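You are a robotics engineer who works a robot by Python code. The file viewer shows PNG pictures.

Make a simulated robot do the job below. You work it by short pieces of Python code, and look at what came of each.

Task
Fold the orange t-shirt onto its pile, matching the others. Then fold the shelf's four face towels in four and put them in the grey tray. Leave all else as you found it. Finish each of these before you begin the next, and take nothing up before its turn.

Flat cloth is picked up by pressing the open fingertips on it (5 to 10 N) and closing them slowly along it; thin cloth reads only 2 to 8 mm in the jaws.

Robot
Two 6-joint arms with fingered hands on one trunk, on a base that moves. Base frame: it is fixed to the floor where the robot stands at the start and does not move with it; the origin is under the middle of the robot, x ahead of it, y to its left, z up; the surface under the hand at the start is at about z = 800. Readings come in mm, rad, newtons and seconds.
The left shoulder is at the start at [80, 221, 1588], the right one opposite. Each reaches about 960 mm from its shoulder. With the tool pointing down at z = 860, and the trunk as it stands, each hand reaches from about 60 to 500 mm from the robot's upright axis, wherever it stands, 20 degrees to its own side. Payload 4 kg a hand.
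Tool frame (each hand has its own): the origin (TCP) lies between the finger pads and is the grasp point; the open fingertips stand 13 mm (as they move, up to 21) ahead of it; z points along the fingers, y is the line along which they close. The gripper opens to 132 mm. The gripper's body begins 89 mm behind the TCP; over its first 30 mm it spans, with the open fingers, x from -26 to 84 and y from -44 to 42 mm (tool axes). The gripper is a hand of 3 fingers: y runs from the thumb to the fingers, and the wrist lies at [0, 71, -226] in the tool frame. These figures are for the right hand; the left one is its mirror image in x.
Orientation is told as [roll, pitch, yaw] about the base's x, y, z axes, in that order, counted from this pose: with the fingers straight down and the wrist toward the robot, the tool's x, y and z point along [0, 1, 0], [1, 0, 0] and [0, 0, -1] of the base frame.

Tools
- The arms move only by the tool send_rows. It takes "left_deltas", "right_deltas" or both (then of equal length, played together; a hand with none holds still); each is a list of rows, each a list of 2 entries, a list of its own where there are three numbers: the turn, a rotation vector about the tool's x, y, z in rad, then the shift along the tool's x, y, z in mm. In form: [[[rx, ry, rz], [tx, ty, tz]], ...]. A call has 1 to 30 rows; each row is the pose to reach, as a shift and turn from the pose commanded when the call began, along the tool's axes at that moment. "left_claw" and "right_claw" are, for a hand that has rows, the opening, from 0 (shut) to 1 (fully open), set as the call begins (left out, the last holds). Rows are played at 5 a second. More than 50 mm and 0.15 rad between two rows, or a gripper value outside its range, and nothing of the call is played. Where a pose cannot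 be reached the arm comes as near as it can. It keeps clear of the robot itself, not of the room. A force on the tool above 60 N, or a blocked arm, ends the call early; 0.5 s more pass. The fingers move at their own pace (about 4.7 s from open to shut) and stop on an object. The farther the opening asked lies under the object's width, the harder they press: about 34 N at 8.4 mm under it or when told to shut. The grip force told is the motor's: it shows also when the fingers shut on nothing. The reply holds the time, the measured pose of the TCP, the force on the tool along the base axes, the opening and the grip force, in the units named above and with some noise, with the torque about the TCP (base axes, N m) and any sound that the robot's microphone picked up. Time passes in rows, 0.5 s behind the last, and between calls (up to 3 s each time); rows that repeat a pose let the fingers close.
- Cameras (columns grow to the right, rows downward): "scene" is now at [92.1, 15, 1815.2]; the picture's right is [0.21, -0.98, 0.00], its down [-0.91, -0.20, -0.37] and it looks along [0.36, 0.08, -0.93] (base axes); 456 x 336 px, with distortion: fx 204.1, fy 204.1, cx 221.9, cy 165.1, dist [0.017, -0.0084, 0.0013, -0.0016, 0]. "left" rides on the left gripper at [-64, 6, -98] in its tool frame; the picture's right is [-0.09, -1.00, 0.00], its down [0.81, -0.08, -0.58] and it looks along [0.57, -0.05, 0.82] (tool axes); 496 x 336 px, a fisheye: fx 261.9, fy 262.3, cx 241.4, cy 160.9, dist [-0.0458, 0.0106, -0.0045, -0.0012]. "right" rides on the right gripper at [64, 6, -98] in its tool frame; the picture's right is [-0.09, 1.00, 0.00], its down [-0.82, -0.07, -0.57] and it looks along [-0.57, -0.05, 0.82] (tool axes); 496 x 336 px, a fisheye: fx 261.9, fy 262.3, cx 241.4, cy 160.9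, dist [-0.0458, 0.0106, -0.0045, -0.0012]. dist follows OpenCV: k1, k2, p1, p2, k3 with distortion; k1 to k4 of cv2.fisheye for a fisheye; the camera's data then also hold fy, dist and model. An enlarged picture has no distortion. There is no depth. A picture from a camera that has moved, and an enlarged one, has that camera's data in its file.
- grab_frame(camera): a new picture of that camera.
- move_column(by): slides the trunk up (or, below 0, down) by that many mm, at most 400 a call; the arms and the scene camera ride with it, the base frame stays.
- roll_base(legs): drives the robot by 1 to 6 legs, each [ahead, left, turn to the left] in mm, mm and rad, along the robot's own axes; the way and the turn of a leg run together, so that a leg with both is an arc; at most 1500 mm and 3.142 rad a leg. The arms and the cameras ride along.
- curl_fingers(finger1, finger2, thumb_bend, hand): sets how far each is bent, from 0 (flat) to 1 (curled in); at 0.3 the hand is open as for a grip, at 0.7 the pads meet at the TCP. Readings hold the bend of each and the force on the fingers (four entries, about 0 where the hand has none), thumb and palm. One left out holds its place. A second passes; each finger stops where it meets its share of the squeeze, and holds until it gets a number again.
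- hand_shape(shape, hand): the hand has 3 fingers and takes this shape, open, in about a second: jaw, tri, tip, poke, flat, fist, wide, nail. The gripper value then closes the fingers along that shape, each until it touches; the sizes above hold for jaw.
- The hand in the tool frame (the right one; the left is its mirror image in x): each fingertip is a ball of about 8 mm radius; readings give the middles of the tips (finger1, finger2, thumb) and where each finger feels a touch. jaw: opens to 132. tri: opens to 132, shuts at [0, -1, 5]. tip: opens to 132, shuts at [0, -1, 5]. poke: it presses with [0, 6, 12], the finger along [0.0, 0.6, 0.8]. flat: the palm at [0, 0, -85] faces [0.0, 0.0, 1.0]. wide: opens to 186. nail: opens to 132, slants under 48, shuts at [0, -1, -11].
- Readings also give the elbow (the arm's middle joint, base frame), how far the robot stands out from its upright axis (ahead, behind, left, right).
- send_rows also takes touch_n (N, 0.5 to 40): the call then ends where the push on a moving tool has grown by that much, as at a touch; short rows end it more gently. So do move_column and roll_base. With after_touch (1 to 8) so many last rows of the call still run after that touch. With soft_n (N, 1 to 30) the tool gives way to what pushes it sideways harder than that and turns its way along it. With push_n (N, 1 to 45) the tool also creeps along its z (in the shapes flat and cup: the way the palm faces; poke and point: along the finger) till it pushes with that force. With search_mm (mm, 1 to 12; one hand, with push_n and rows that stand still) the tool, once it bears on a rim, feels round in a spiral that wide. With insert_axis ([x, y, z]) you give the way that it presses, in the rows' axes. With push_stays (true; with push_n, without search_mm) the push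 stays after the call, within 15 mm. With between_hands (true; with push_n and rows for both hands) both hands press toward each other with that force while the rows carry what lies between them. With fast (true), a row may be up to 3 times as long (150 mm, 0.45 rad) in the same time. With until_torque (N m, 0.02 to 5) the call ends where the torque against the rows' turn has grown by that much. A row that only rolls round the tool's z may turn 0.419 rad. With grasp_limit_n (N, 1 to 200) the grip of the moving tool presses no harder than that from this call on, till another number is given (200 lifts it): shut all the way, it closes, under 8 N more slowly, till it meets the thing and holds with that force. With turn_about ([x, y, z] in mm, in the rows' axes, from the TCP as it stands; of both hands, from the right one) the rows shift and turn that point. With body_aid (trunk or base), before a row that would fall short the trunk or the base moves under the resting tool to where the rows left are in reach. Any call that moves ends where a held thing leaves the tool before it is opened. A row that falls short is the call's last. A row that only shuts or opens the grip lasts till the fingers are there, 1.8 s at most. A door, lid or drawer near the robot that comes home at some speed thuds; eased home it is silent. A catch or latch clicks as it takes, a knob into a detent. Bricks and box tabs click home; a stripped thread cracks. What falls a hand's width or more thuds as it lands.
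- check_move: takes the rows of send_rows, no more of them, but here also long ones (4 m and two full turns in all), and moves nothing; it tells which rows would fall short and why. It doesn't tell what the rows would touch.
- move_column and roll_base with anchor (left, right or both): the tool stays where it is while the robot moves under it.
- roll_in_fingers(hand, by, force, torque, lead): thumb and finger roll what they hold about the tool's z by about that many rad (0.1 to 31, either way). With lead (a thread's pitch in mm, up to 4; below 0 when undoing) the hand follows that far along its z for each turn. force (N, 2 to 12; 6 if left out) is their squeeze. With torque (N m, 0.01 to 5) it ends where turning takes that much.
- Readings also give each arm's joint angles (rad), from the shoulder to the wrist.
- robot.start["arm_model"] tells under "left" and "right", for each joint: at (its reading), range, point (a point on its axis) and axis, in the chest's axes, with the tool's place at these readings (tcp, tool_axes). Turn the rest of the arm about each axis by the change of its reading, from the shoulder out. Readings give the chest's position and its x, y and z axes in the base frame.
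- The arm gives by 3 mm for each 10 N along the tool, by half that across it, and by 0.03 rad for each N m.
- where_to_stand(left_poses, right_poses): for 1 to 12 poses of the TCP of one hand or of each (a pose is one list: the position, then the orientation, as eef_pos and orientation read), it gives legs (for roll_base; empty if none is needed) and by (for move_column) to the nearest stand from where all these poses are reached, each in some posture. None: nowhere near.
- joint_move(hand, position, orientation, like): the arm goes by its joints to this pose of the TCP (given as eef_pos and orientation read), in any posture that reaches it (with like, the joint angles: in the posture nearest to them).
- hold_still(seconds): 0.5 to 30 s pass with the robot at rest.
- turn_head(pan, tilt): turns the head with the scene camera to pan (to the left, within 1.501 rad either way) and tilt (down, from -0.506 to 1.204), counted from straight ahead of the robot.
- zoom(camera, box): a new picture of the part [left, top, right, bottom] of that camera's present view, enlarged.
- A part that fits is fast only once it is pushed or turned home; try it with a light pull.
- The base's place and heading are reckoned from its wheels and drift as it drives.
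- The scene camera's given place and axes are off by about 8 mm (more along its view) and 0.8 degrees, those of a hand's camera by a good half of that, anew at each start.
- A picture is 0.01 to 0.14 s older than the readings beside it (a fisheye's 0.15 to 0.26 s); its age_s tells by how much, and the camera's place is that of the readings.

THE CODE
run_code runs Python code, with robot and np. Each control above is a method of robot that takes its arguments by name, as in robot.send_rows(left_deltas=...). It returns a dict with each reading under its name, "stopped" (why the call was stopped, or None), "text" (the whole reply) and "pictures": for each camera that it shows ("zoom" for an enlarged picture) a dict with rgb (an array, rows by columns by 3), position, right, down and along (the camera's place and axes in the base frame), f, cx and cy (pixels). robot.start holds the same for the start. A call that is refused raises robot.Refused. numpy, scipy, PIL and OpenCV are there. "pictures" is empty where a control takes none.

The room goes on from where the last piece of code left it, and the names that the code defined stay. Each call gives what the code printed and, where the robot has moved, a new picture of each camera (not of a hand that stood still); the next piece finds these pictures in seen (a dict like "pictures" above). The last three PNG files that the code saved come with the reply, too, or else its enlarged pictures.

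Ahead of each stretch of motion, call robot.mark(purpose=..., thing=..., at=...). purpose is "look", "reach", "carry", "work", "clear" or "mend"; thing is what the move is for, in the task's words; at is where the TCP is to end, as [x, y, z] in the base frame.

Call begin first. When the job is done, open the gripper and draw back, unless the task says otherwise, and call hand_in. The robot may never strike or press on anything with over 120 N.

Request:
begin()

```text
The code runs in /workdir/runs/start0.
time: 0.0
left_eef_pos: [532.7, 686.9, 1197.4]
left_orientation: [0.375, -0.34, -0.068]
left_wrist_force: [0.0, 0.0, 0.0]
left_wrist_torque: [0.0, 0.0, 0.0]
left_finger_gap: 131.8
left_grip_force: 0.0
left_shape: jaw
left_bend: [0.3, 0.3, 0.3]
left_finger forces: [0.0, 0.0, 0.1, 0.0, 0.1, 0.1]
left_fingertips: [[-12.4, 74.3, 5.3], [11.6, 74.5, 5.2], [-0.3, -75.2, 4.6]]
left_joint angles: [0.714, 0.651, 0.0, 1.353, -0.531, -2.012, -0.819]
left_elbow: [274.0, 389.0, 1312.0]
right_eef_pos: [369.9, -219.7, 945.3]
right_orientation: [-0.002, -0.501, 0.0]
right_wrist_force: [0.0, 0.0, 0.0]
right_wrist_torque: [0.0, 0.0, 0.0]
right_finger_gap: 131.8
right_grip_force: 0.0
right_shape: jaw
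right_bend: [0.3, 0.3, 0.3]
right_finger forces: [0.0, 0.0, 0.0, 0.0, 0.1, 0.1]
right_fingertips: [[12.2, 73.8, 5.1], [-11.8, 74.0, 4.5], [0.3, -74.8, 4.8]]
right_joint angles: [0.0, -0.368, 0.0, 1.915, 0.0, -1.742, 0.0]
right_elbow: [-19.0, -221.0, 1224.0]
trunk travel left (down, up): [-840.0, 0.0]
robot x, y, heading: [1.7, -2.8, -0.002]
stands out: [620.0, 290.0, 710.0, 290.0]
chest position: [2.8, 1.7, 1587.4]
chest axes: [[1.0, 0.0, -0.0017], [0.0, 1.0, -0.0011], [0.0017, 0.0011, 1.0]]
head pan, tilt: [0.216, 1.194]
at 0 s; pictures: scene, right, left
```

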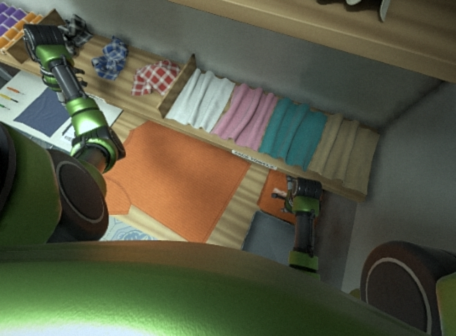

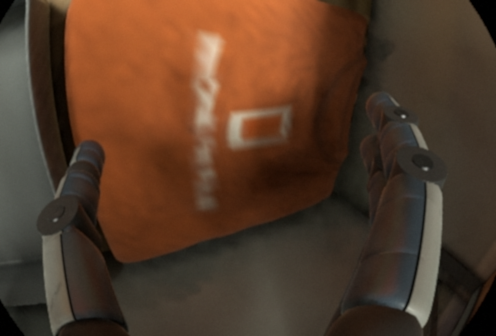

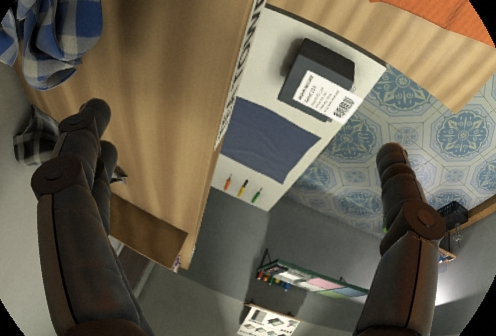

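```python
import json
print({k:(v if k not in('pictures',) else list(v.keys())) for k,v in robot.start.items() if k not in ('text',)})
from PIL import Image
def save(p,name,scale=1):
    im=Image.fromarray(np.asarray(p['rgb']).astype('uint8'))
    if scale!=1: im=im.resize((int(im.width*scale),int(im.height*scale)),Image.LANCZOS)
    im.save(name)
s=robot.start['pictures']['scene']
print({k:v for k,v in s.items() if k!='rgb'})
save(s,'s0.png',3)
r=robot.zoom(camera='scene',box=[90,100,270,260]); 
print(r['text']); 
z=r['pictures']['zoom']; print({k:v for k,v in z.items() if k!='rgb'}, z['rgb'].shape)
save(z,'z1.png',1)
r=robot.zoom(camera='scene',box=[220,150,380,290]); z2=r['pictures']['zoom'];save(z2,'z2.png',1)
```

```text
{'stopped': None, 'time': 0.0, 'left_eef_pos': [532.7, 686.9, 1197.4], 'left_orientation': [0.375, -0.34, -0.068], 'left_wrist_force': [0.0, 0.0, 0.0], 'left_wrist_torque': [0.0, 0.0, 0.0], 'left_finger_gap': 131.8, 'left_grip_force': 0.0, 'left_shape': 'jaw', 'left_bend': [0.3, 0.3, 0.3], 'left_finger forces': [0.0, 0.0, 0.1, 0.0, 0.1, 0.1], 'left_fingertips': [[-12.4, 74.3, 5.3], [11.6, 74.5, 5.2], [-0.3, -75.2, 4.6]], 'left_joint angles': [0.714, 0.651, 0.0, 1.353, -0.531, -2.012, -0.819], 'left_elbow': [274.0, 389.0, 1312.0], 'right_eef_pos': [369.9, -219.7, 945.3], 'right_orientation': [-0.002, -0.501, 0.0], 'right_wrist_force': [0.0, 0.0, 0.0], 'right_wrist_torque': [0.0, 0.0, 0.0], 'right_finger_gap': 131.8, 'right_grip_force': 0.0, 'right_shape': 'jaw', 'right_bend': [0.3, 0.3, 0.3], 'right_finger forces': [0.0, 0.0, 0.0, 0.0, 0.1, 0.1], 'right_fingertips': [[12.2, 73.8, 5.1], [-11.8, 74.0, 4.5], [0.3, -74.8, 4.8]], 'right_joint angles': [0.0, -0.368, 0.0, 1.915, 0.0, -1.742, 0.0], 'right_elbow': [-19.0, -221.0, 1224.0], 'trunk travel left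 (down, up)': [-840.0, 0.0], 'robot x, y, heading': [1.7, -2.8, -0.002], 'stands out': [620.0, 290.0, 710.0, 290.0], 'chest position': [2.8, 1.7, 1587.4], 'chest axes': [[1.0, 0.0, -0.0017], [0.0, 1.0, -0.0011], [0.0017, 0.0011, 1.0]], 'head pan, tilt': [0.216, 1.194], 'pictures': ['scene', 'right', 'left'], 'arm_model': {'left': {'at': [0.71419, 0.65031, 0.0, 1.35211, -0.53041, -2.01167, -0.81873], 'range': [[-1.8675, 1.8675], [-1.15192, 2.16421], [0.0, 0.0], [0.03491, 2.56563], [-2.86234, 2.86234], [-2.00713, 2.00713], [-3.00197, 3.00197]], 'point': [[77.0, 219.0, 104.1], [77.2, 219.1, 0.5], [128.8, 263.8, -88.9], [272.1, 387.9, -274.5], [359.1, 463.4, -262.9], [518.6, 601.6, -165.2], [494.5, 623.1, -227.3]], 'axis': [[-0.0017, -0.0011, 1.0], [0.655, -0.7556, 0.0003], [0.0, 0.0, 0.0], [0.655, -0.7556, 0.0003], [-0.6856, -0.5945, -0.4201], [0.7257, -0.5127, -0.4588], [0.3444, -0.3066, 0.8873]], 'slides': [False, False, False, False, False, False, False], 'tcp': [528.5, 684.3, -386.5], 'tool_axes': [[-0.0608, 0.9359, 0.347], [0.9391, -0.0642, 0.3377], [0.3383, 0.3463, -0.875]]}, 'right': {'at': [-0.00035, -0.36739, 0.0, 1.91375, 0.0, -1.74254, 0.00017], 'range': [[-1.8675, 1.8675], [-1.15192, 2.16421], [0.0, 0.0], [0.03491, 2.56563], [-2.86234, 2.86234], [-2.00713, 2.00713], [-3.00197, 3.00197]], 'point': [[77.0, -222.7, 103.6], [77.2, -222.6, 0.0], [37.0, -222.5, -105.0], [-21.4, -222.2, -363.7], [87.1, -222.1, -404.2], [319.6, -222.1, -409.4], [306.1, -222.0, -478.1]], 'axis': [[0.0017, 0.0011, -1.0], [0.0003, -1.0, -0.0011], [0.0, 0.0, 0.0], [0.0003, -1.0, -0.0011], [0.9997, 0.0003, -0.0227], [0.0003, -1.0, -0.0011], [-0.1932, 0.001, -0.9811]], 'slides': [False, False, False, False, False, False, False], 'tcp': [366.6, -221.8, -641.2], 'tool_axes': [[0.0, 1.0, 0.001],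 [0.8758, -0.0005, 0.4826], [0.4826, 0.0009, -0.8758]]}}}
{'position': array([  92.1,   15. , 1815.2]), 'right': array([ 2.150e-01, -9.766e-01,  7.000e-04]), 'down': array([-0.9084, -0.2002, -0.3671]), 'along': array([ 0.3587,  0.0783, -0.9302]), 'f': 204.1, 'cx': 221.9, 'cy': 165.1, 'fy': 204.1, 'dist': array([ 0.017 , -0.0084,  0.0013, -0.0016,  0.    ]), 'model': 'radial', 'age_s': 0.036}
2.09 times; it has an f, cx and cy of its own
{'position': array([  92.1,   15. , 1815.2]), 'right': array([ 2.150e-01, -9.766e-01,  7.000e-04]), 'down': array([-0.9084, -0.2002, -0.3671]), 'along': array([ 0.3587,  0.0783, -0.9302]), 'f': 427.3, 'cx': 314.4, 'cy': 136.2, 'age_s': 0.036} (334, 456, 3)
at 0 s; pictures: s0.png, z1.png, z2.png
```

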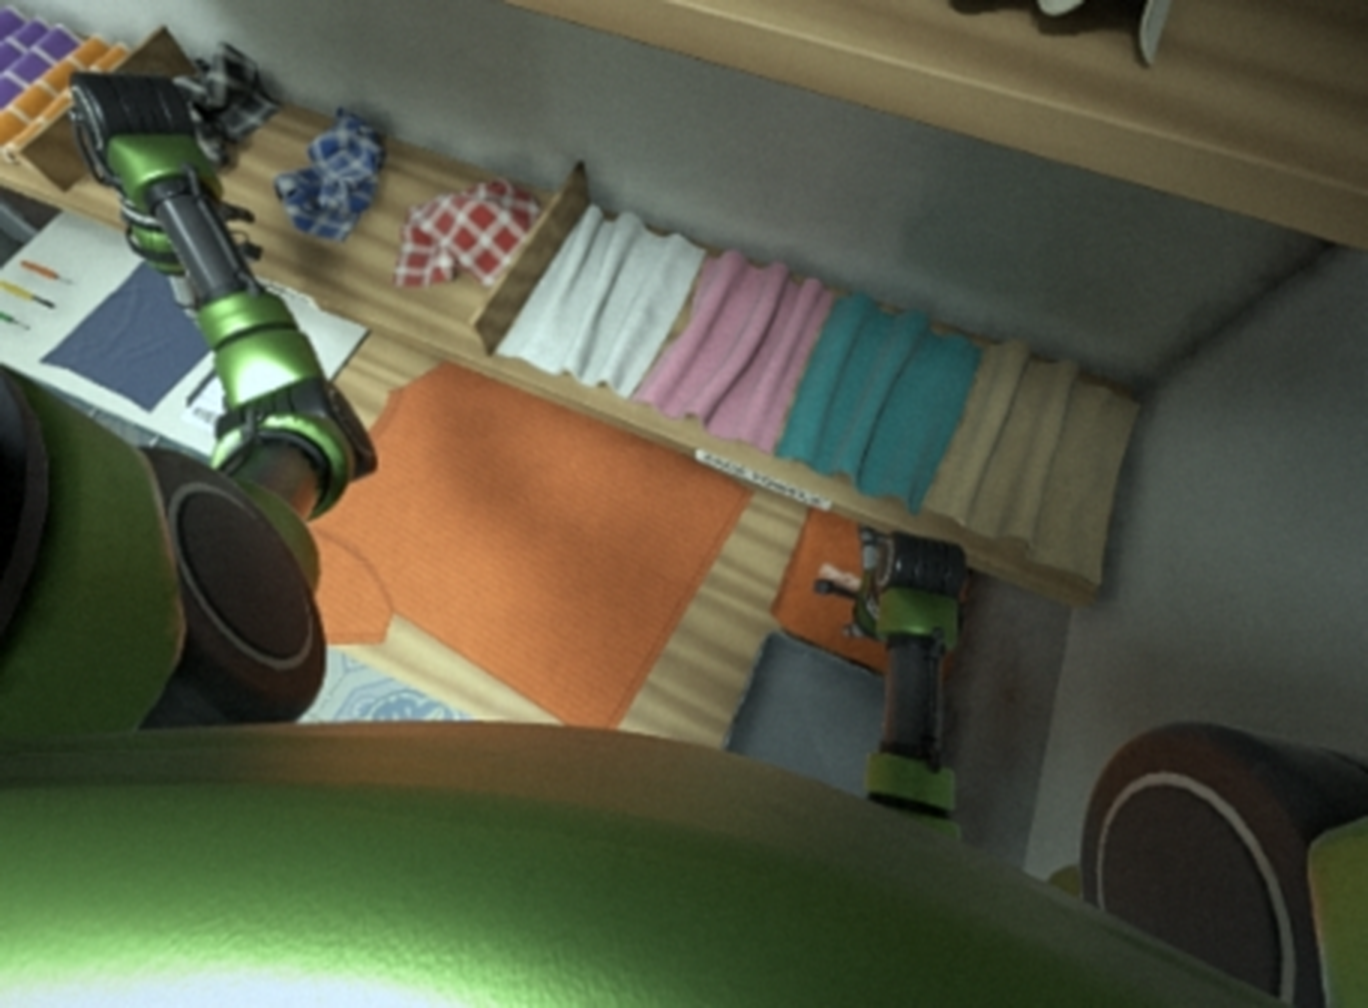

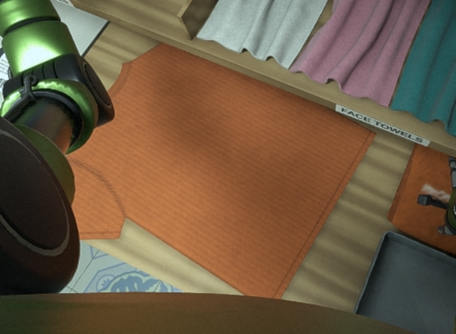

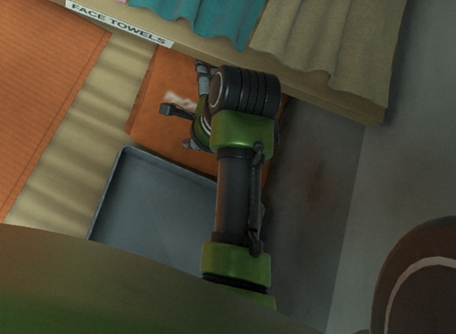

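```python
import cv2
from scipy.spatial.transform import Rotation as Rot
def camR(p): return np.stack([p['right'],p['down'],p['along']],1).astype(float)
def ray(p,uv):
    uv=np.asarray(uv,float).reshape(-1,1,2)
    K=np.array([[p['f'],0,p['cx']],[0,p.get('fy',p['f']),p['cy']],[0,0,1.]])
    m=p.get('model')
    if m is None: n=(uv.reshape(-1,2)-[p['cx'],p['cy']])/[K[0,0],K[1,1]]
    elif m=='radial': n=cv2.undistortPoints(uv,K,np.array(p['dist'],float)).reshape(-1,2)
    else:
        d=(uv.reshape(-1,2)-[p['cx'],p['cy']])/[K[0,0],K[1,1]]
        td=np.linalg.norm(d,axis=1); k=p['dist']; th=td.copy()
        for _ in range(20):
            th=td/(1+k[0]*th**2+k[1]*th**4+k[2]*th**6+k[3]*th**8)
        v=np.c_[d/np.maximum(td,1e-9)[:,None]*np.sin(th)[:,None],np.cos(th)]
        return v@camR(p).T
    v=np.c_[n,np.ones(len(n))]; v/=np.linalg.norm(v,axis=1)[:,None]
    return v@camR(p).T
def onz(p,uv,z):
    v=ray(p,uv); o=np.array(p['position'],float)
    return o+v*((z-o[2])/v[:,2])[:,None]
def proj(p,P):
    P=np.asarray(P,float).reshape(-1,3)
    c=(P-np.array(p['position'],float))@camR(p)
    m=p.get('model'); fx=p['f']; fy=p.get('fy',fx)
    if m is None or m=='radial':
        x=c[:,0]/c[:,2]; y=c[:,1]/c[:,2]
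        if m=='radial':
            k1,k2,p1,p2,k3=p['dist']; r2=x*x+y*y; r2c=np.minimum(r2,4); a=1+k1*r2c+k2*r2c**2+k3*r2c**3
            x,y=x*a+2*p1*x*y+p2*(r2+2*x*x), y*a+p1*(r2+2*y*y)+2*p2*x*y
        out=np.c_[fx*x+p['cx'],fy*y+p['cy']]; out[c[:,2]<=0]=-1e4
        return out
    r=np.hypot(c[:,0],c[:,1]); th=np.arctan2(r,c[:,2]); k=p['dist']
    td=th*(1+k[0]*th**2+k[1]*th**4+k[2]*th**6+k[3]*th**8)
    out=np.c_[fx*td*c[:,0]/np.maximum(r,1e-9)+p['cx'],fy*td*c[:,1]/np.maximum(r,1e-9)+p['cy']]
    out[th>1.3]=-1e4
    return out
def tri(obs):
    A=np.zeros((3,3));b=np.zeros(3)
    for p,uv in obs:
        v=ray(p,uv)[0];M=np.eye(3)-np.outer(v,v);A+=M;b+=M@np.array(p['position'],float)
    X=np.linalg.solve(A,b)
    return X,[float(np.linalg.norm(np.cross(X-np.array(p['position']),ray(p,uv)[0]))) for p,uv in obs]
def top(p,z,xr,yr,name=None,s=1.0,grid=100,gain=1.0):
    # picture: up = +x, left = +y
    xs=np.arange(xr[1],xr[0],-1/s); ys=np.arange(yr[1],yr[0],-1/s)
    X,Y=np.meshgrid(xs,ys,indexing='ij')
    uv=proj(p,np.c_[X.ravel(),Y.ravel(),np.full(X.size,z)]).astype('float32')
    im=cv2.remap(np.asarray(p['rgb']).astype('uint8'),uv[:,0].reshape(X.shape),uv[:,1].reshape(X.shape),cv2.INTER_CUBIC)
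    if gain!=1: im=np.clip(im.astype(float)*gain,0,255).astype('uint8')
    raw=im.copy()
    if grid:
        ov=im.copy()
        for x in np.arange(np.ceil(xr[0]/grid)*grid,xr[1],grid):
            r=int(round((xr[1]-x)*s)); cv2.line(ov,(0,r),(im.shape[1],r),(255,255,0),1)
        for y in np.arange(np.ceil(yr[0]/grid)*grid,yr[1],grid):
            c=int(round((yr[1]-y)*s)); cv2.line(ov,(c,0),(c,im.shape[0]),(255,255,0),1)
        im=cv2.addWeighted(ov,0.3,im,0.7,0)
        for x in np.arange(np.ceil(xr[0]/grid)*grid,xr[1],grid):
            r=int(round((xr[1]-x)*s)); cv2.putText(im,str(int(x)),(2,r-2),0,0.4,(255,255,255),1)
        for y in np.arange(np.ceil(yr[0]/grid)*grid,yr[1],grid):
            c=int(round((yr[1]-y)*s)); cv2.putText(im,str(int(y)),(c+2,12),0,0.4,(255,255,255),1)
    if name: Image.fromarray(im).save(name)
    return raw
P0=robot.start['pictures']
top(P0['scene'],800,(-100,900),(-600,900),'t0.png',0.9)
top(P0['right'],830,(100,600),(-500,0),'t1.png',1.6,50)
top(P0['left'],800,(-200,900),(200,1400),'t2.png',0.8)
print({k:v for k,v in P0['right'].items() if k!='rgb'})
```

```text
{'position': array([ 327.6, -155.3, 1033.6]), 'right': array([ 0.8739, -0.092 ,  0.4772]), 'down': array([-0.3423, -0.8135,  0.4701]), 'along': array([ 0.345 , -0.5742, -0.7424]), 'f': 261.9, 'cx': 241.4, 'cy': 160.9, 'fy': 262.3, 'dist': array([-0.0458,  0.0106, -0.0045, -0.0012]), 'model': 'fisheye', 'age_s': 0.214}
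at 0 s; pictures: t0.png, t1.png, t2.png
```

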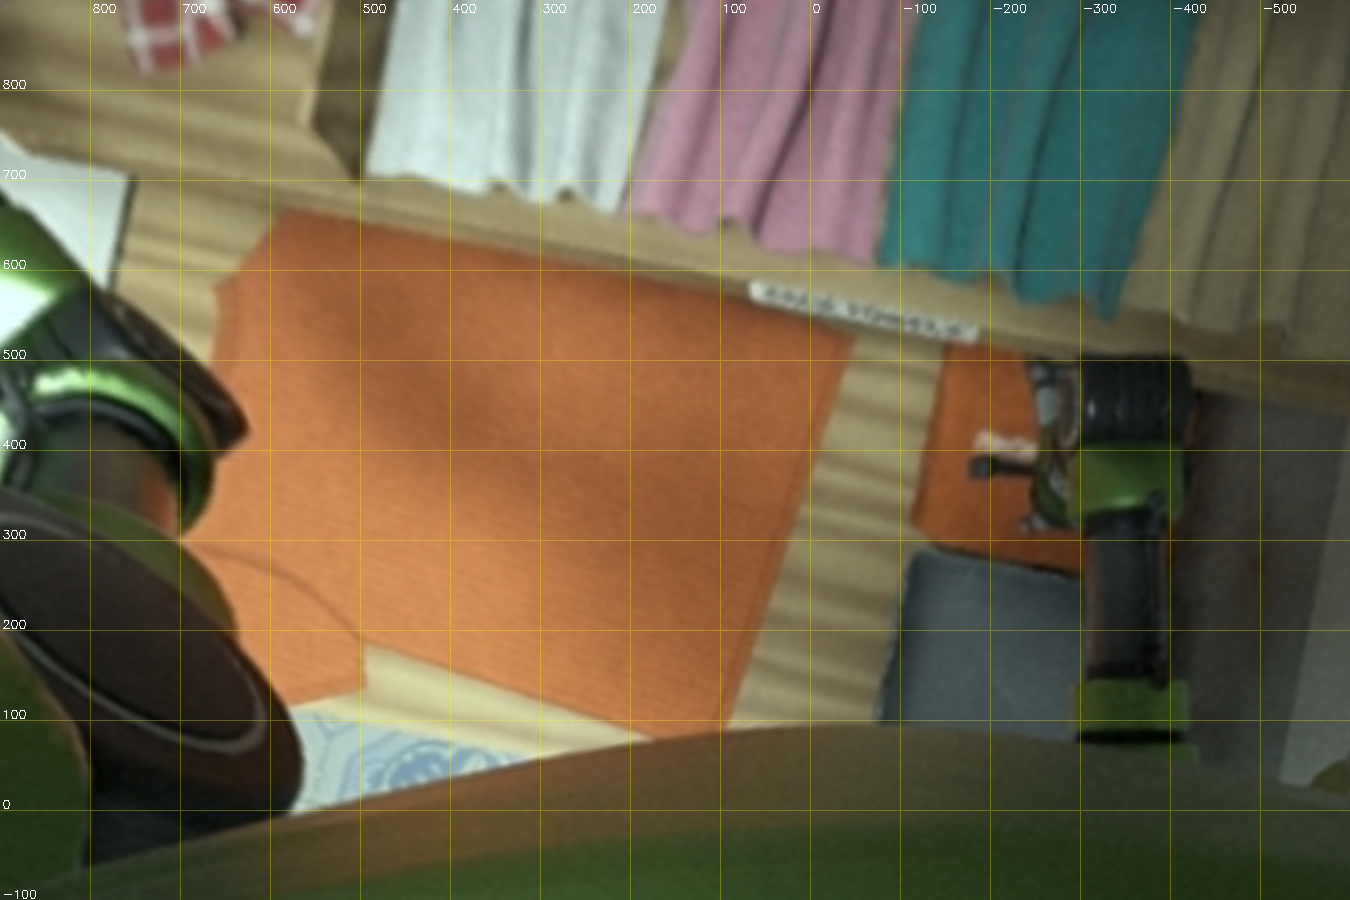

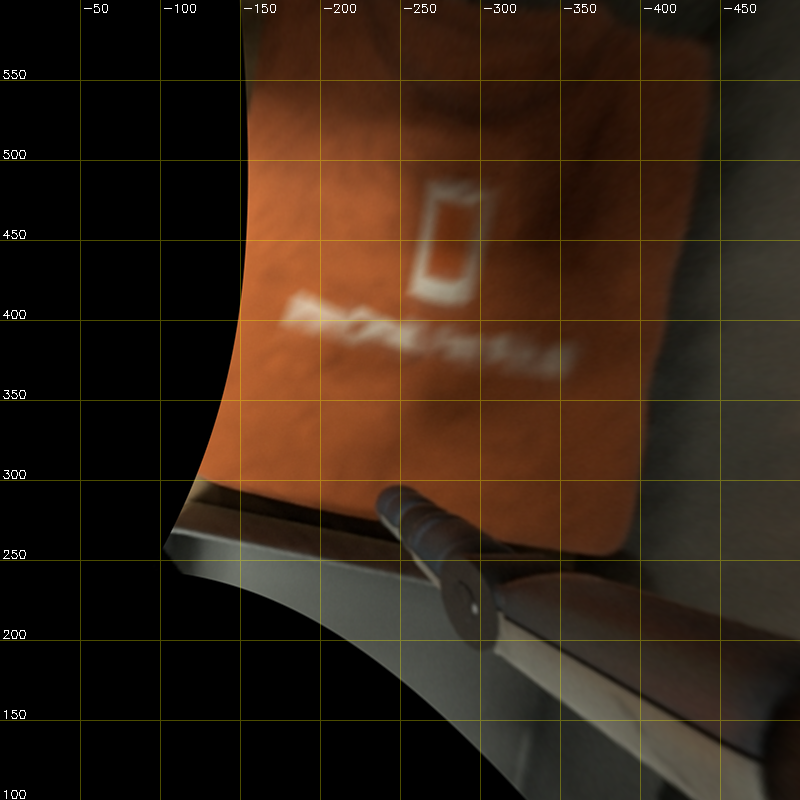

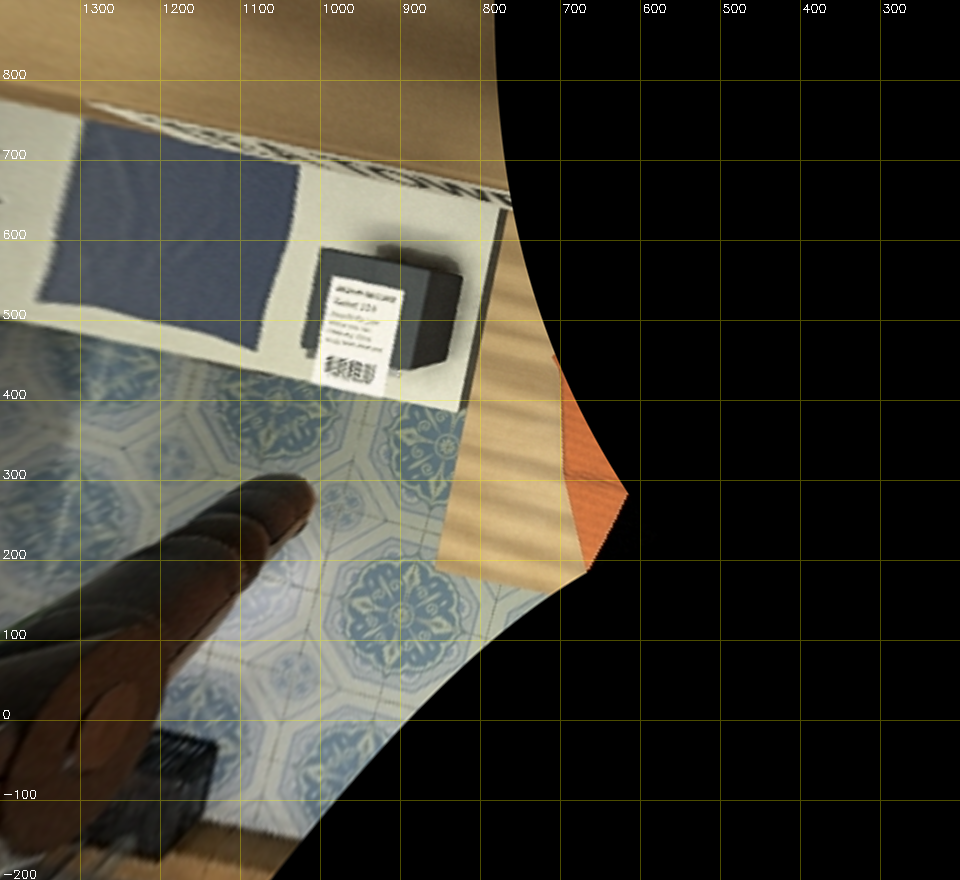

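```python
def Z(cam,box,name=None,scale=2,gain=1):
    r=robot.zoom(camera=cam,box=box); z=r['pictures']['zoom']
    if name:
        a=np.clip(np.asarray(z['rgb']).astype(float)*gain,0,255)
        save({'rgb':a},name,scale)
    return z
save(P0['left'],'a.png',2.5)
zr=Z('right',[40,0,400,290],'b.png',2.5,1.5)
zs=Z('scene',[0,0,200,150],'c.png',2.5)
print({k:v for k,v in P0['left'].items() if k!='rgb'})
```

```text
{'position': array([ 509.2,  593.6, 1263.2]), 'right': array([-0.9309, -0.0237, -0.3647]), 'down': array([-0.3121,  0.5707,  0.7595]), 'along': array([ 0.1901,  0.8208, -0.5387]), 'f': 261.9, 'cx': 241.4, 'cy': 160.9, 'fy': 262.3, 'dist': array([-0.0458,  0.0106, -0.0045, -0.0012]), 'model': 'fisheye', 'age_s': 0.187}
at 0 s; pictures: a.png, b.png, c.png
```

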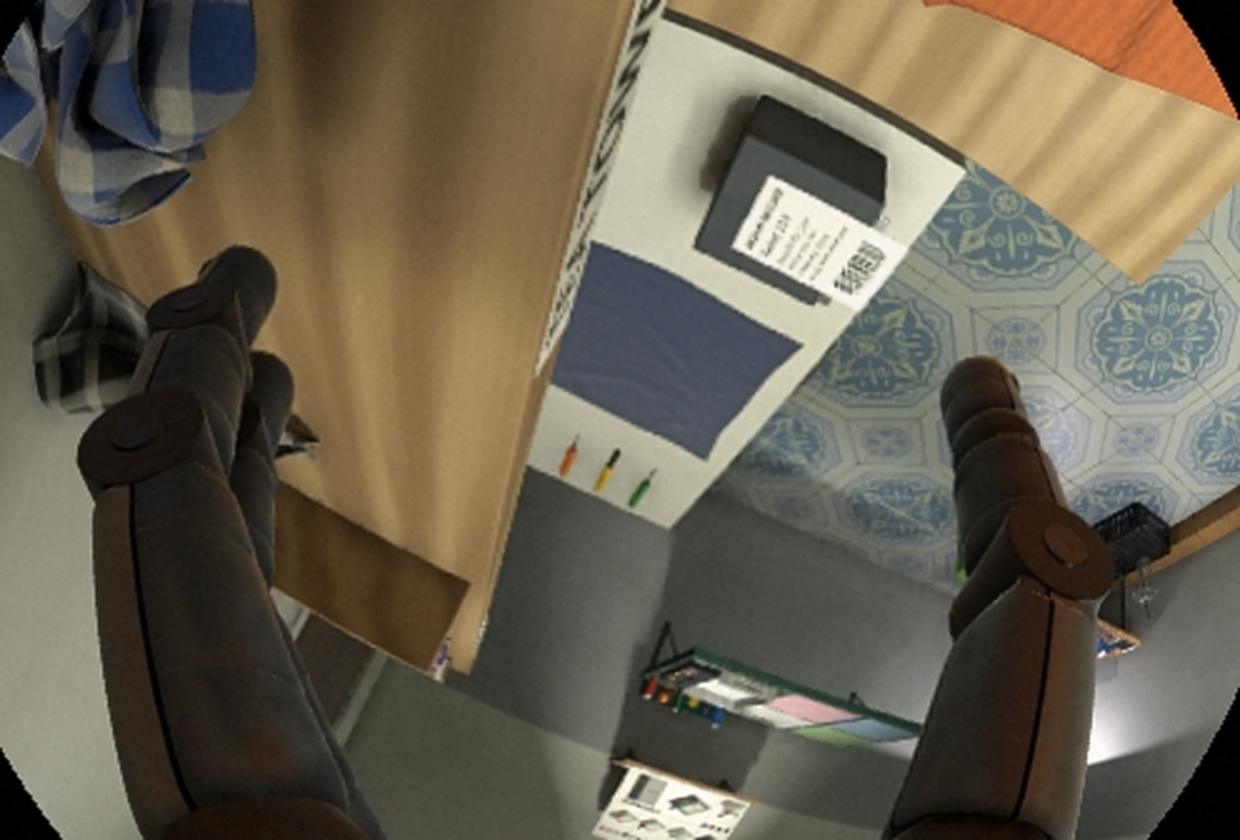

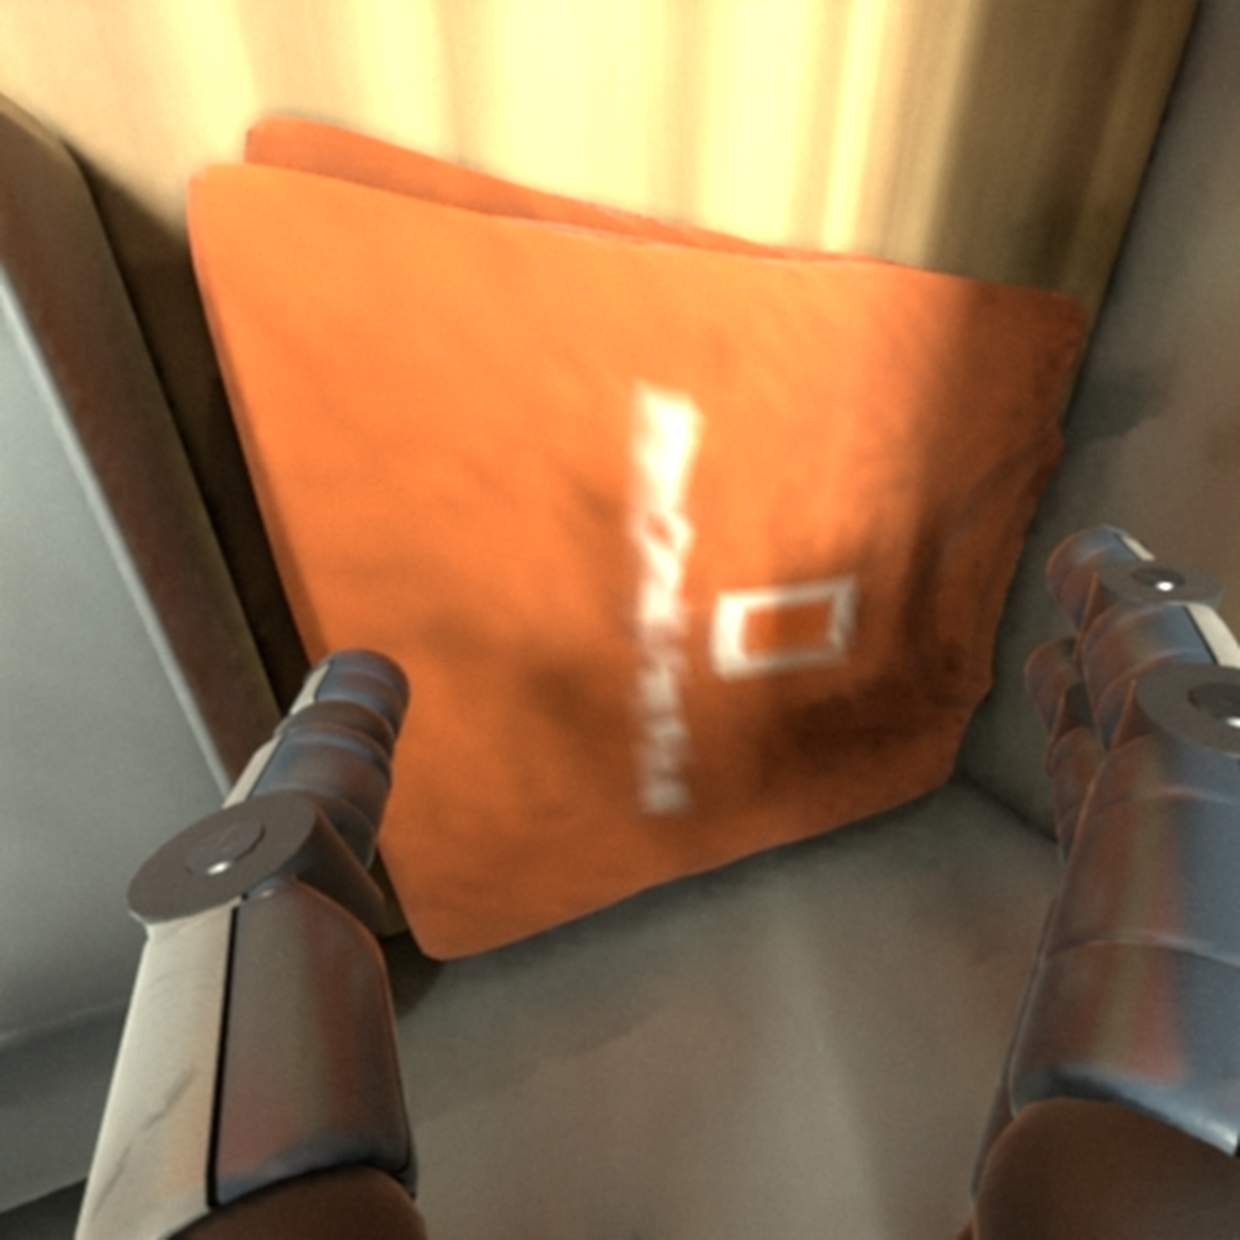

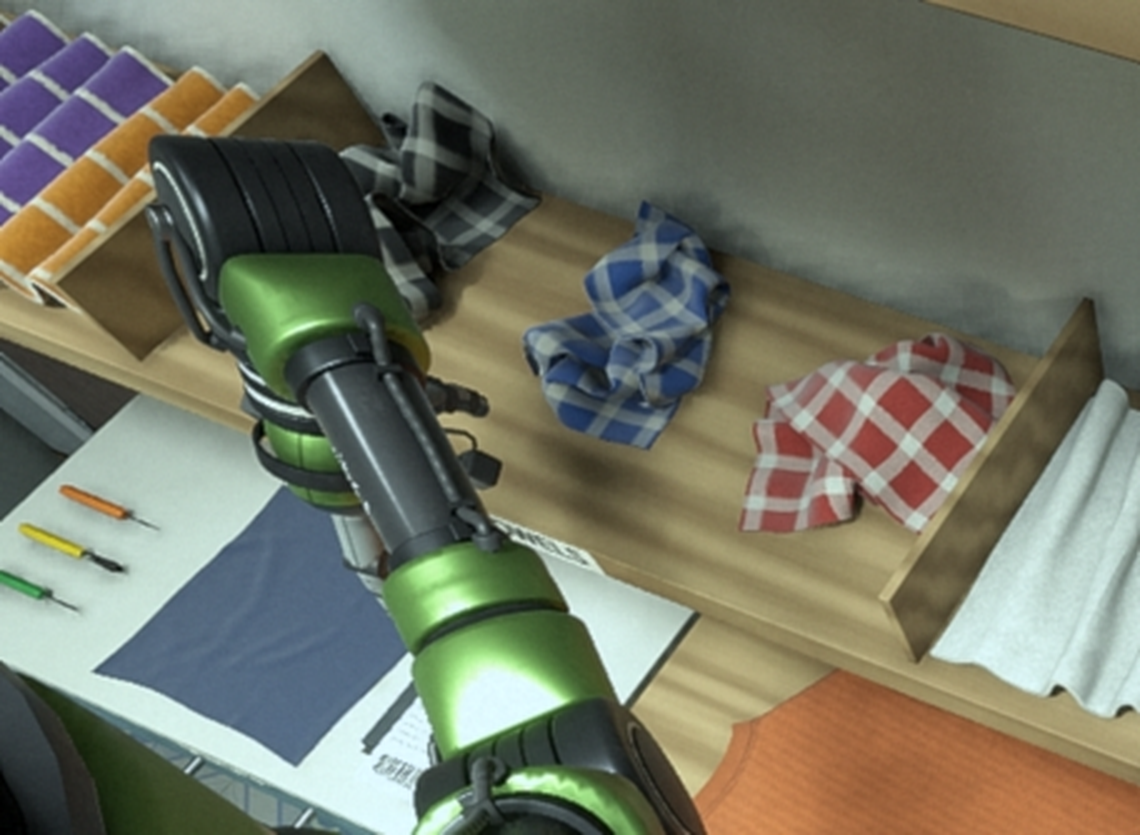

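```python
L=P0['left']
def zz(u,v,s=2.5): return [(u+0.5)/s-0.5,(v+0.5)/s-0.5]
for n,a,b in [('divider foot',(141,358),(468,582)),('cloth c1',(94,670),(708,460)),('cloth c2',(297,764),(802,346)),('orange sd',(62,488),(562,475)),('bench corner',(136,394),(528,465)),('neck corner',(733,725),(925,4)),('blue corner',(650,447),(257,60))]:
    X,e=tri([(zs,zz(*a)),(L,zz(*b))]); print(n,X.round(),np.round(e,1))
# pile
for n,a,b in [('pile near-left corner',(125,135),(192,178)),('print left end',(167,95),(665,388))]:
    X,e=tri([(z2,a),(zr,zz(*b))]); print(n,X.round(),np.round(e,1))
print({k:v for k,v in zr.items() if k!='rgb'},zr['rgb'].shape)
top(zr,830,(150,700),(-520,0),'t1.png',1.8,50,1.4)
save(z2,'z2.png',2.5)
```

```text
divider foot [ 627. 1005. 1159.] [9. 9.]
cloth c1 [ 519. 1403.  761.] [7.2 7.2]
cloth c2 [ 458. 1125.  756.] [2.9 2.9]
orange sd [ 734. 1555.  784.] [14.9 14.9]
bench corner [ 737. 1305.  930.] [13.3 13.3]
neck corner [499. 632. 925.] [52.4 52.4]
blue corner [ 689.  663. 1099.] [24.3 24.3]
pile near-left corner [ 304. -117.  805.] [2.9 2.9]
print left end [ 381. -170.  896.] [0.4 0.4]
{'position': array([ 327.6, -155.3, 1033.6]), 'right': array([ 0.8739, -0.092 ,  0.4772]), 'down': array([-0.3423, -0.8135,  0.4701]), 'along': array([ 0.345 , -0.5742, -0.7424]), 'f': 229.0, 'cx': 296.8, 'cy': 280.3, 'age_s': 0.214} (496, 496, 3)
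at 0 s; pictures: t1.png, z2.png
```

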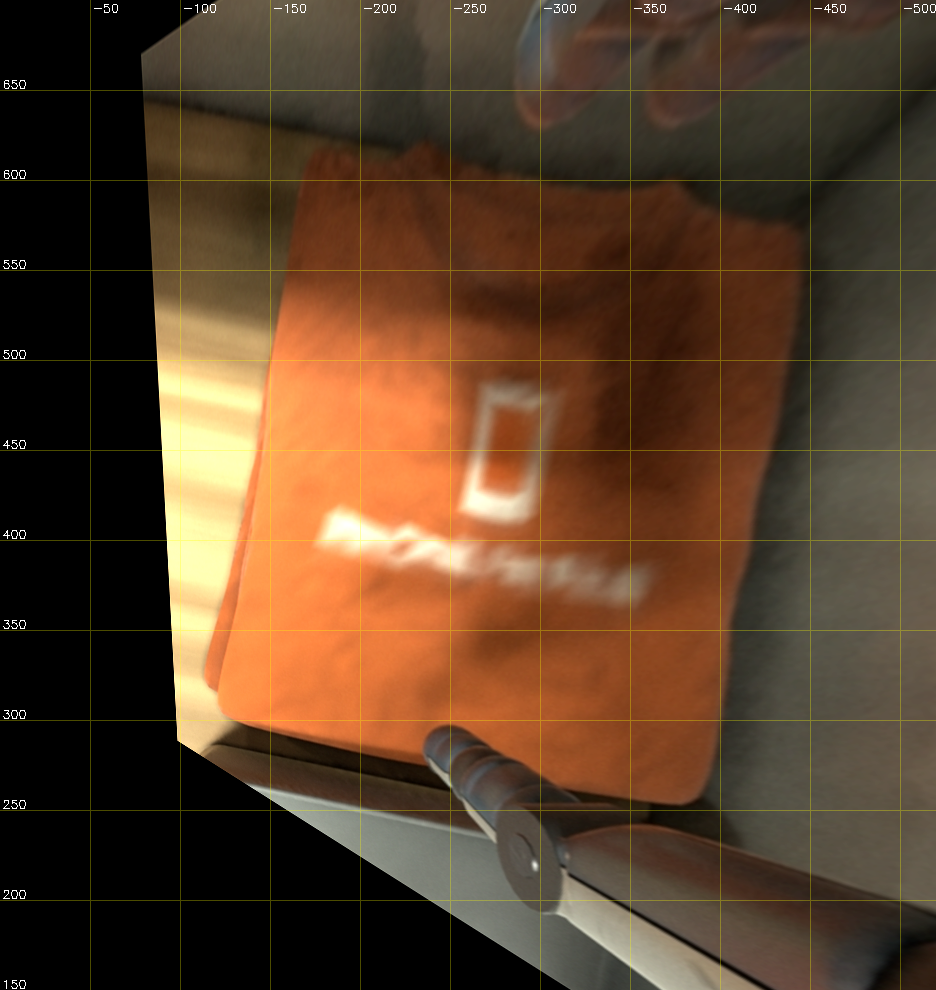

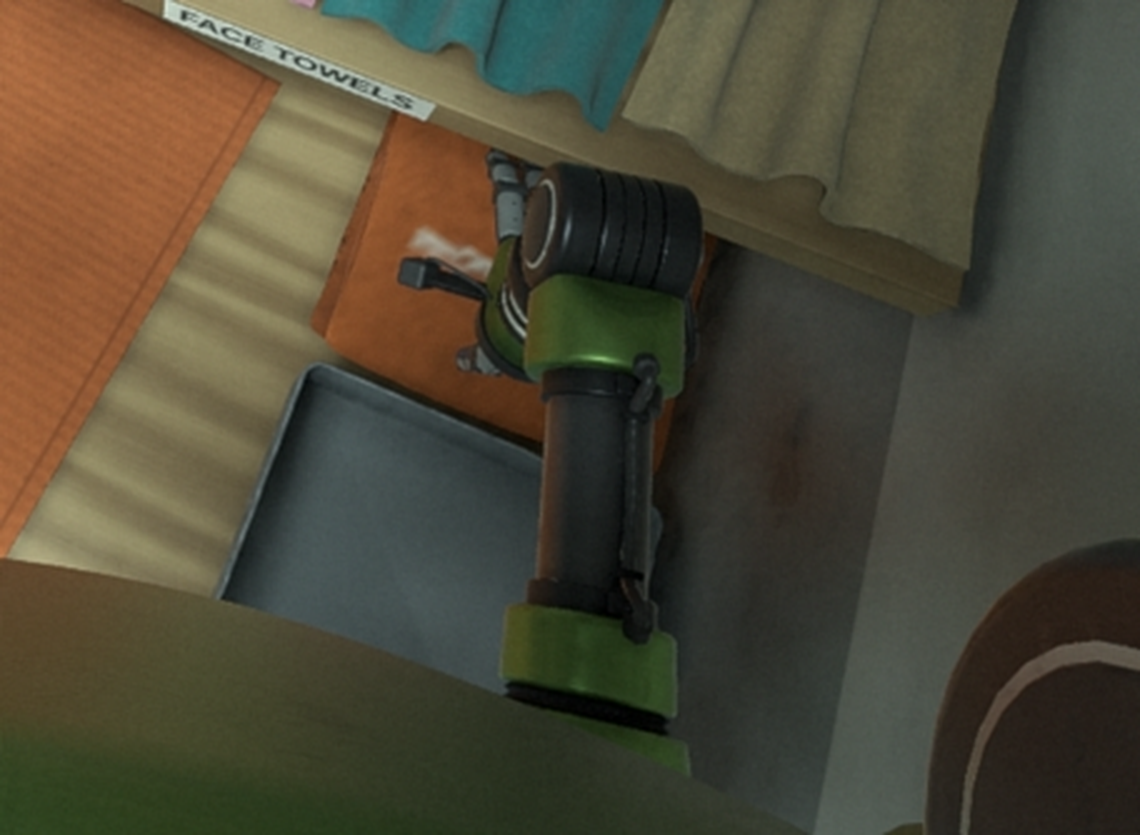

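```python
robot.mark(purpose='look',thing='grey tray and the wall on the right',at=[369.9,-219.7,945.3])
r=robot.turn_head(pan=-0.75,tilt=1.0)
print(r['text'])
S1=robot.grab_frame(camera='scene')['pictures']['scene']
save(S1,'a.png',2.8)
```

```text
time: 1.6
left_eef_pos: [532.8, 686.8, 1197.6]
left_orientation: [0.373, -0.34, -0.066]
left_wrist_force: [-0.1, -0.1, 0.2]
left_wrist_torque: [0.0, -0.02, 0.0]
left_finger_gap: 131.8
left_grip_force: 0.1
left_shape: jaw
left_bend: [0.3, 0.3, 0.3]
left_finger forces: [0.0, 0.1, 0.1, 0.0, 0.0, 0.0]
left_fingertips: [[-12.4, 74.3, 5.3], [11.6, 74.5, 5.2], [-0.3, -75.2, 4.6]]
left_joint angles: [0.714, 0.651, 0.0, 1.351, -0.531, -2.012, -0.819]
left_elbow: [275.0, 389.0, 1312.0]
right_eef_pos: [370.1, -220.0, 945.0]
right_orientation: [-0.002, -0.499, 0.002]
right_wrist_force: [-0.1, -0.1, 0.0]
right_wrist_torque: [0.01, -0.01, 0.01]
right_finger_gap: 131.8
right_grip_force: 0.1
right_shape: jaw
right_bend: [0.3, 0.3, 0.3]
right_finger forces: [0.1, 0.0, 0.0, 0.0, 0.0, 0.1]
right_fingertips: [[12.2, 73.8, 5.1], [-11.8, 74.0, 4.5], [0.3, -74.8, 4.8]]
right_joint angles: [0.0, -0.367, 0.0, 1.913, -0.002, -1.744, 0.0]
right_elbow: [-19.0, -221.0, 1224.0]
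trunk travel left (down, up): [-840.0, 0.0]
robot x, y, heading: [1.7, -2.8, -0.002]
stands out: [620.0, 290.0, 710.0, 290.0]
chest position: [2.8, 1.7, 1587.4]
chest axes: [[1.0, 0.0, -0.0018], [0.0, 1.0, -0.0011], [0.0018, 0.0011, 1.0]]
head pan, tilt: [-0.747, 1.002]
at 2 s; pictures: scene, a.png
```

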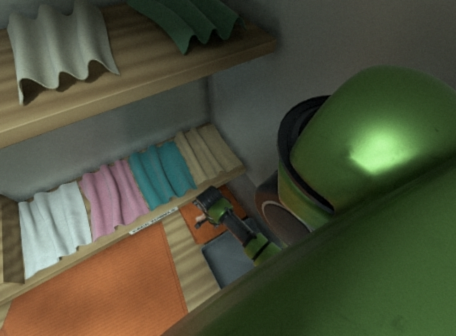

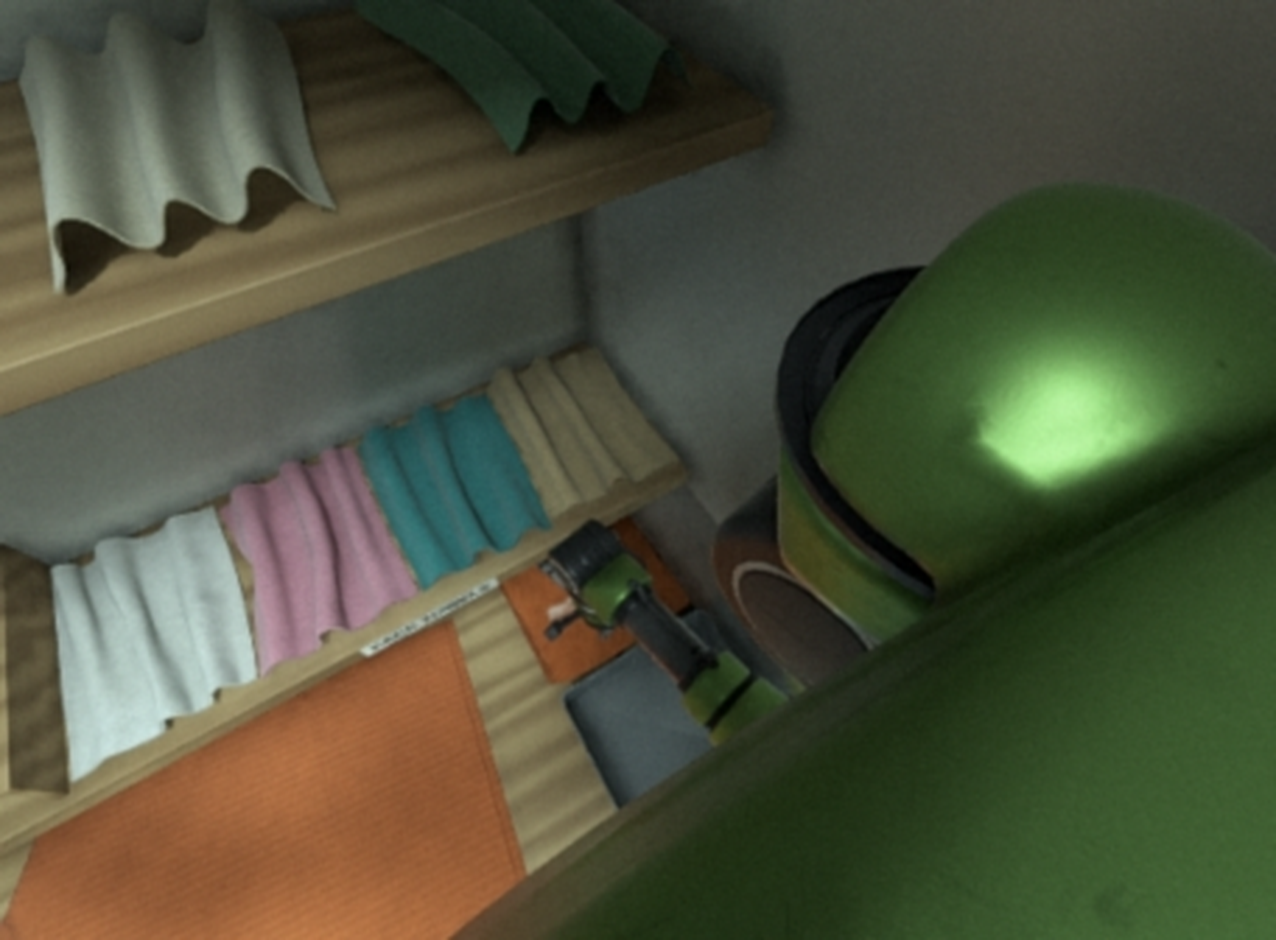

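```python
from scipy.optimize import least_squares
from scipy.spatial.transform import Slerp
from scipy.interpolate import CubicSpline, PchipInterpolator
R0=np.array([[0,1,0],[1,0,0],[0,0,-1.]]).T
def o2R(o): return Rot.from_euler('xyz',o).as_matrix()@R0
def R2o(R): return Rot.from_matrix(R@R0.T).as_euler('xyz')
def Rz(a): return Rot.from_rotvec([0,0,a]).as_matrix()
def Ry(a): return Rot.from_rotvec([0,a,0]).as_matrix()
def Rx(a): return Rot.from_rotvec([a,0,0]).as_matrix()
AM=robot.start['arm_model']
ST=dict(robot.start)
def upd(r):
    for k,v in r.items():
        if k not in('pictures',): ST[k]=v
    return r
upd(r)
JI=[0,1,3,4,5,6]
def fk(h,q):
    m=AM[h]; T=np.eye(4); pts={}; axes={}
    for j in JI:
        p=np.array(m['point'][j]); a=np.array(m['axis'][j]); a=a/np.linalg.norm(a)
        pts[j]=T[:3,:3]@p+T[:3,3]; axes[j]=T[:3,:3]@a
        Rj=Rot.from_rotvec(a*(q[j]-m['at'][j])).as_matrix()
        M=np.eye(4);M[:3,:3]=Rj;M[:3,3]=p-Rj@p
        T=T@M
    Rt=Rot.from_matrix(np.array(m['tool_axes']).T).as_matrix()
    return T[:3,:3]@np.array(m['tcp'])+T[:3,3],T[:3,:3]@Rt,pts,axes
def chest():
    return np.array(ST['chest position'],float),np.array(ST['chest axes'],float).T
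def ik(h,p,R,q0,ch=None):
    c,C=ch if ch is not None else chest()
    pc=C.T@(np.array(p)-c); Rc=C.T@R
    rg=np.array(AM[h]['range'])[JI]
    def f(x):
        q=np.zeros(7);q[JI]=x
        a,B,_,_=fk(h,q)
        return np.r_[a-pc,300*Rot.from_matrix(B@Rc.T).as_rotvec()]
    x0=np.clip(np.array(q0,float)[JI],rg[:,0]+1e-3,rg[:,1]-1e-3)
    s=least_squares(f,x0,bounds=(rg[:,0],rg[:,1]),max_nfev=40,xtol=1e-5,ftol=1e-6)
    q=np.zeros(7);q[JI]=s.x
    return q,float(np.linalg.norm(s.fun))
def cur(h): return np.array(ST[h+'_eef_pos'],float),o2R(ST[h+'_orientation'])
for h in('left','right'):
    a,B,_,_=fk(h,ST[h+'_joint angles']); c,C=chest(); print(c+C@a,R2o(C@B),ST[h+'_eef_pos'])
print(S1['position'])
# shelf with the two head views
def s3(u,v,s): return [(u+.5)/s-.5,(v+.5)/s-.5]
S0=P0['scene']
for n,a,b in [('label L',(697,455),(362,652)),('label R',(830,505),(497,585)),('shelf R corner',(1100,585),(686,468)),('div foot',(489,355),(68,793)),('tray corner',(775,633),(565,692)),('back corner',(1140,400),(595,350))]:
    X,e=tri([(S0,s3(*a,3)),(S1,s3(*b,2.8))]); print(n,X.round(),np.round(e,1))
```

```text
[ 530.65382407  685.60017243 1199.21101175] [ 0.37593573 -0.34182355 -0.06775301] [532.8, 686.8, 1197.6]
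[ 367.94880511 -221.35211362  945.53879967] [-0.00233795 -0.50001961  0.00098485] [370.1, -220.0, 945.0]
[  88.4  -49.1 1828.3]
label L [ 393.   45. 1193.] [4.8 4.8]
label R [ 357. -106. 1202.] [0.6 0.6]
shelf R corner [ 311. -360. 1238.] [4.3 4.3]
div foot [ 479.  325. 1173.] [2.7 2.7]
tray corner [ 265. -105.  939.] [4.2 4.2]
back corner [ 527. -405. 1243.] [2.3 2.3]
at 2 s; pictures: none, as the robot has not moved
```

```python
def path(start,wps,n=None,step=38,rstep=0.12,ease=True,smooth=True):
    """start=(p,R); wps=[(p,R),...] -> function of s in 0..1, and the number of rows it needs"""
    P=np.array([start[0]]+[np.array(w[0],float) for w in wps]); Rs=Rot.from_matrix(np.array([start[1]]+[w[1] for w in wps]))
    d=np.linalg.norm(np.diff(P,axis=0),axis=1)/step
    a=np.array([(Rs[i].inv()*Rs[i+1]).magnitude() for i in range(len(P)-1)])/rstep
    seg=np.maximum(np.maximum(d,a),1e-3); t=np.r_[0,np.cumsum(seg)]; tot=t[-1]; t=t/tot
    fp=PchipInterpolator(t,P) if (smooth and len(P)>2) else (lambda s:np.array([np.interp(s,t,P[:,k]) for k in range(3)]))
    sl=Slerp(t,Rs)
    return (lambda s:(np.array(fp(s)),sl(np.clip(s,0,1)).as_matrix())),tot
def ease_s(n,e=2):
    w=np.ones(n)
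    for i in range(min(e,n//2)):
        w[i]=min(w[i],(i+1)/(e+1)); w[-1-i]=min(w[-1-i],(i+1)/(e+1))
    return np.cumsum(w)/w.sum()
def rows_of(start,poses):
    p0,Ra=start
    return [[Rot.from_matrix(Ra.T@R).as_rotvec().round(5).tolist(),(Ra.T@(np.array(p)-p0)).round(2).tolist()] for p,R in poses]
def plan(left=None,right=None,step=38,rstep=0.12,n=None,e=2,smooth=True,starts=None):
    fs={};tot=0
    for h,w in(('left',left),('right',right)):
        if w is not None:
            st=starts[h] if starts else cur(h)
            f,t=path(st,w,step=step,rstep=rstep,smooth=smooth); fs[h]=f; tot=max(tot,t)
    if n is None: n=max(1,int(np.ceil(tot))+(e if tot>2 else 0))
    s=ease_s(n,e if n>3 else 0)
    return {h:[f(x) for x in s] for h,f in fs.items()}
def brief(r=None):
    r=r or ST
    for h in('left','right'):
        print(h,'pos',r[h+'_eef_pos'],'ori',r[h+'_orientation'],'F',r[h+'_wrist_force'],'gap',r[h+'_finger_gap'],'grip',r[h+'_grip_force'],'q',r[h+'_joint angles'])
    print('t',r['time'],'base',r['robot x, y, heading'],'chest',r['chest position'],'stopped:',r.get('stopped'))
    keys=set(k for k in r.keys())
    for ln in r.get('text','').split('\n'):
        if ln.split(':')[0] not in keys and ln.strip(): print('  >>',ln)
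def play(poses,hold=0,show=True,**kw):
    a={}
    for h,ps in poses.items(): a[h+'_deltas']=rows_of(cur(h),list(ps)+[ps[-1]]*hold)
    r=upd(robot.send_rows(**a,**kw))
    if show: brief(r)
    return r
def chk(poses):
    a={h+'_deltas':rows_of(cur(h),ps) for h,ps in poses.items()}
    r=robot.check_move(**a); print(r['text']); return r
tgtL=(np.array([300,330,1215.]),o2R([0,-0.5,0]))
pl=plan(left=[tgtL]); print(len(pl['left'])); chk(pl)
q=ST['left_joint angles']
for p,R in pl['left']:
    q,e=ik('left',p,R,q); print(p.round(),q.round(2),round(e,1))
```

```text
14
left hand would fall short: row 1, 2, 3, 4, 5, 6, 7, 8, 9, 10, 11, 12, 13, 14 (row 1: joint 5 at its end (1 is at the shoulder); short by 10.0 mm and 0.017 rad; no clear posture reaches the last pose from here; with body_aid the robot looks for a place from which the rows are in reach)
left fingertips at the last pose, as now bent (base frame): [[366.0, 317.0, 1246.0], [366.0, 341.0, 1246.0], [235.0, 329.0, 1175.0]]
[ 526.  677. 1198.] [ 0.71  0.63  0.    1.38 -0.52 -2.01 -0.82] 7.2
[ 513.  657. 1199.] [ 0.72  0.56  0.    1.48 -0.51 -2.01 -0.84] 20.7
[ 494.  627. 1200.] [ 0.72  0.45  0.    1.62 -0.48 -2.01 -0.86] 38.7
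[ 475.  598. 1202.] [ 0.72  0.34  0.    1.76 -0.45 -2.01 -0.87] 54.1
[ 455.  568. 1203.] [ 0.72  0.24  0.    1.9  -0.42 -2.01 -0.88] 66.9
[ 436.  538. 1205.] [ 0.72  0.13  0.    2.02 -0.38 -2.01 -0.87] 77.2
[ 416.  508. 1206.] [ 0.71  0.02  0.    2.14 -0.34 -2.01 -0.86] 85.2
[ 397.  479. 1208.] [ 0.71 -0.09  0.    2.25 -0.3  -2.01 -0.84] 90.7
[ 378.  449. 1209.] [ 0.71 -0.2   0.    2.35 -0.26 -2.01 -0.81] 93.8
[ 358.  419. 1211.] [ 0.7  -0.3   0.    2.45 -0.22 -2.01 -0.79] 94.5
[ 339.  389. 1212.] [ 0.68 -0.41  0.    2.53 -0.18 -2.01 -0.75] 92.9
[ 319.  360. 1214.] [ 0.66 -0.48  0.    2.57 -0.13 -2.01 -0.72] 90.2
[ 306.  340. 1215.] [ 0.64 -0.51  0.    2.57 -0.1  -2.01 -0.69] 90.4
[ 300.  330. 1215.] [ 0.63 -0.53  0.    2.57 -0.09 -2.01 -0.68] 91.0
at 2 s; pictures: scene
```

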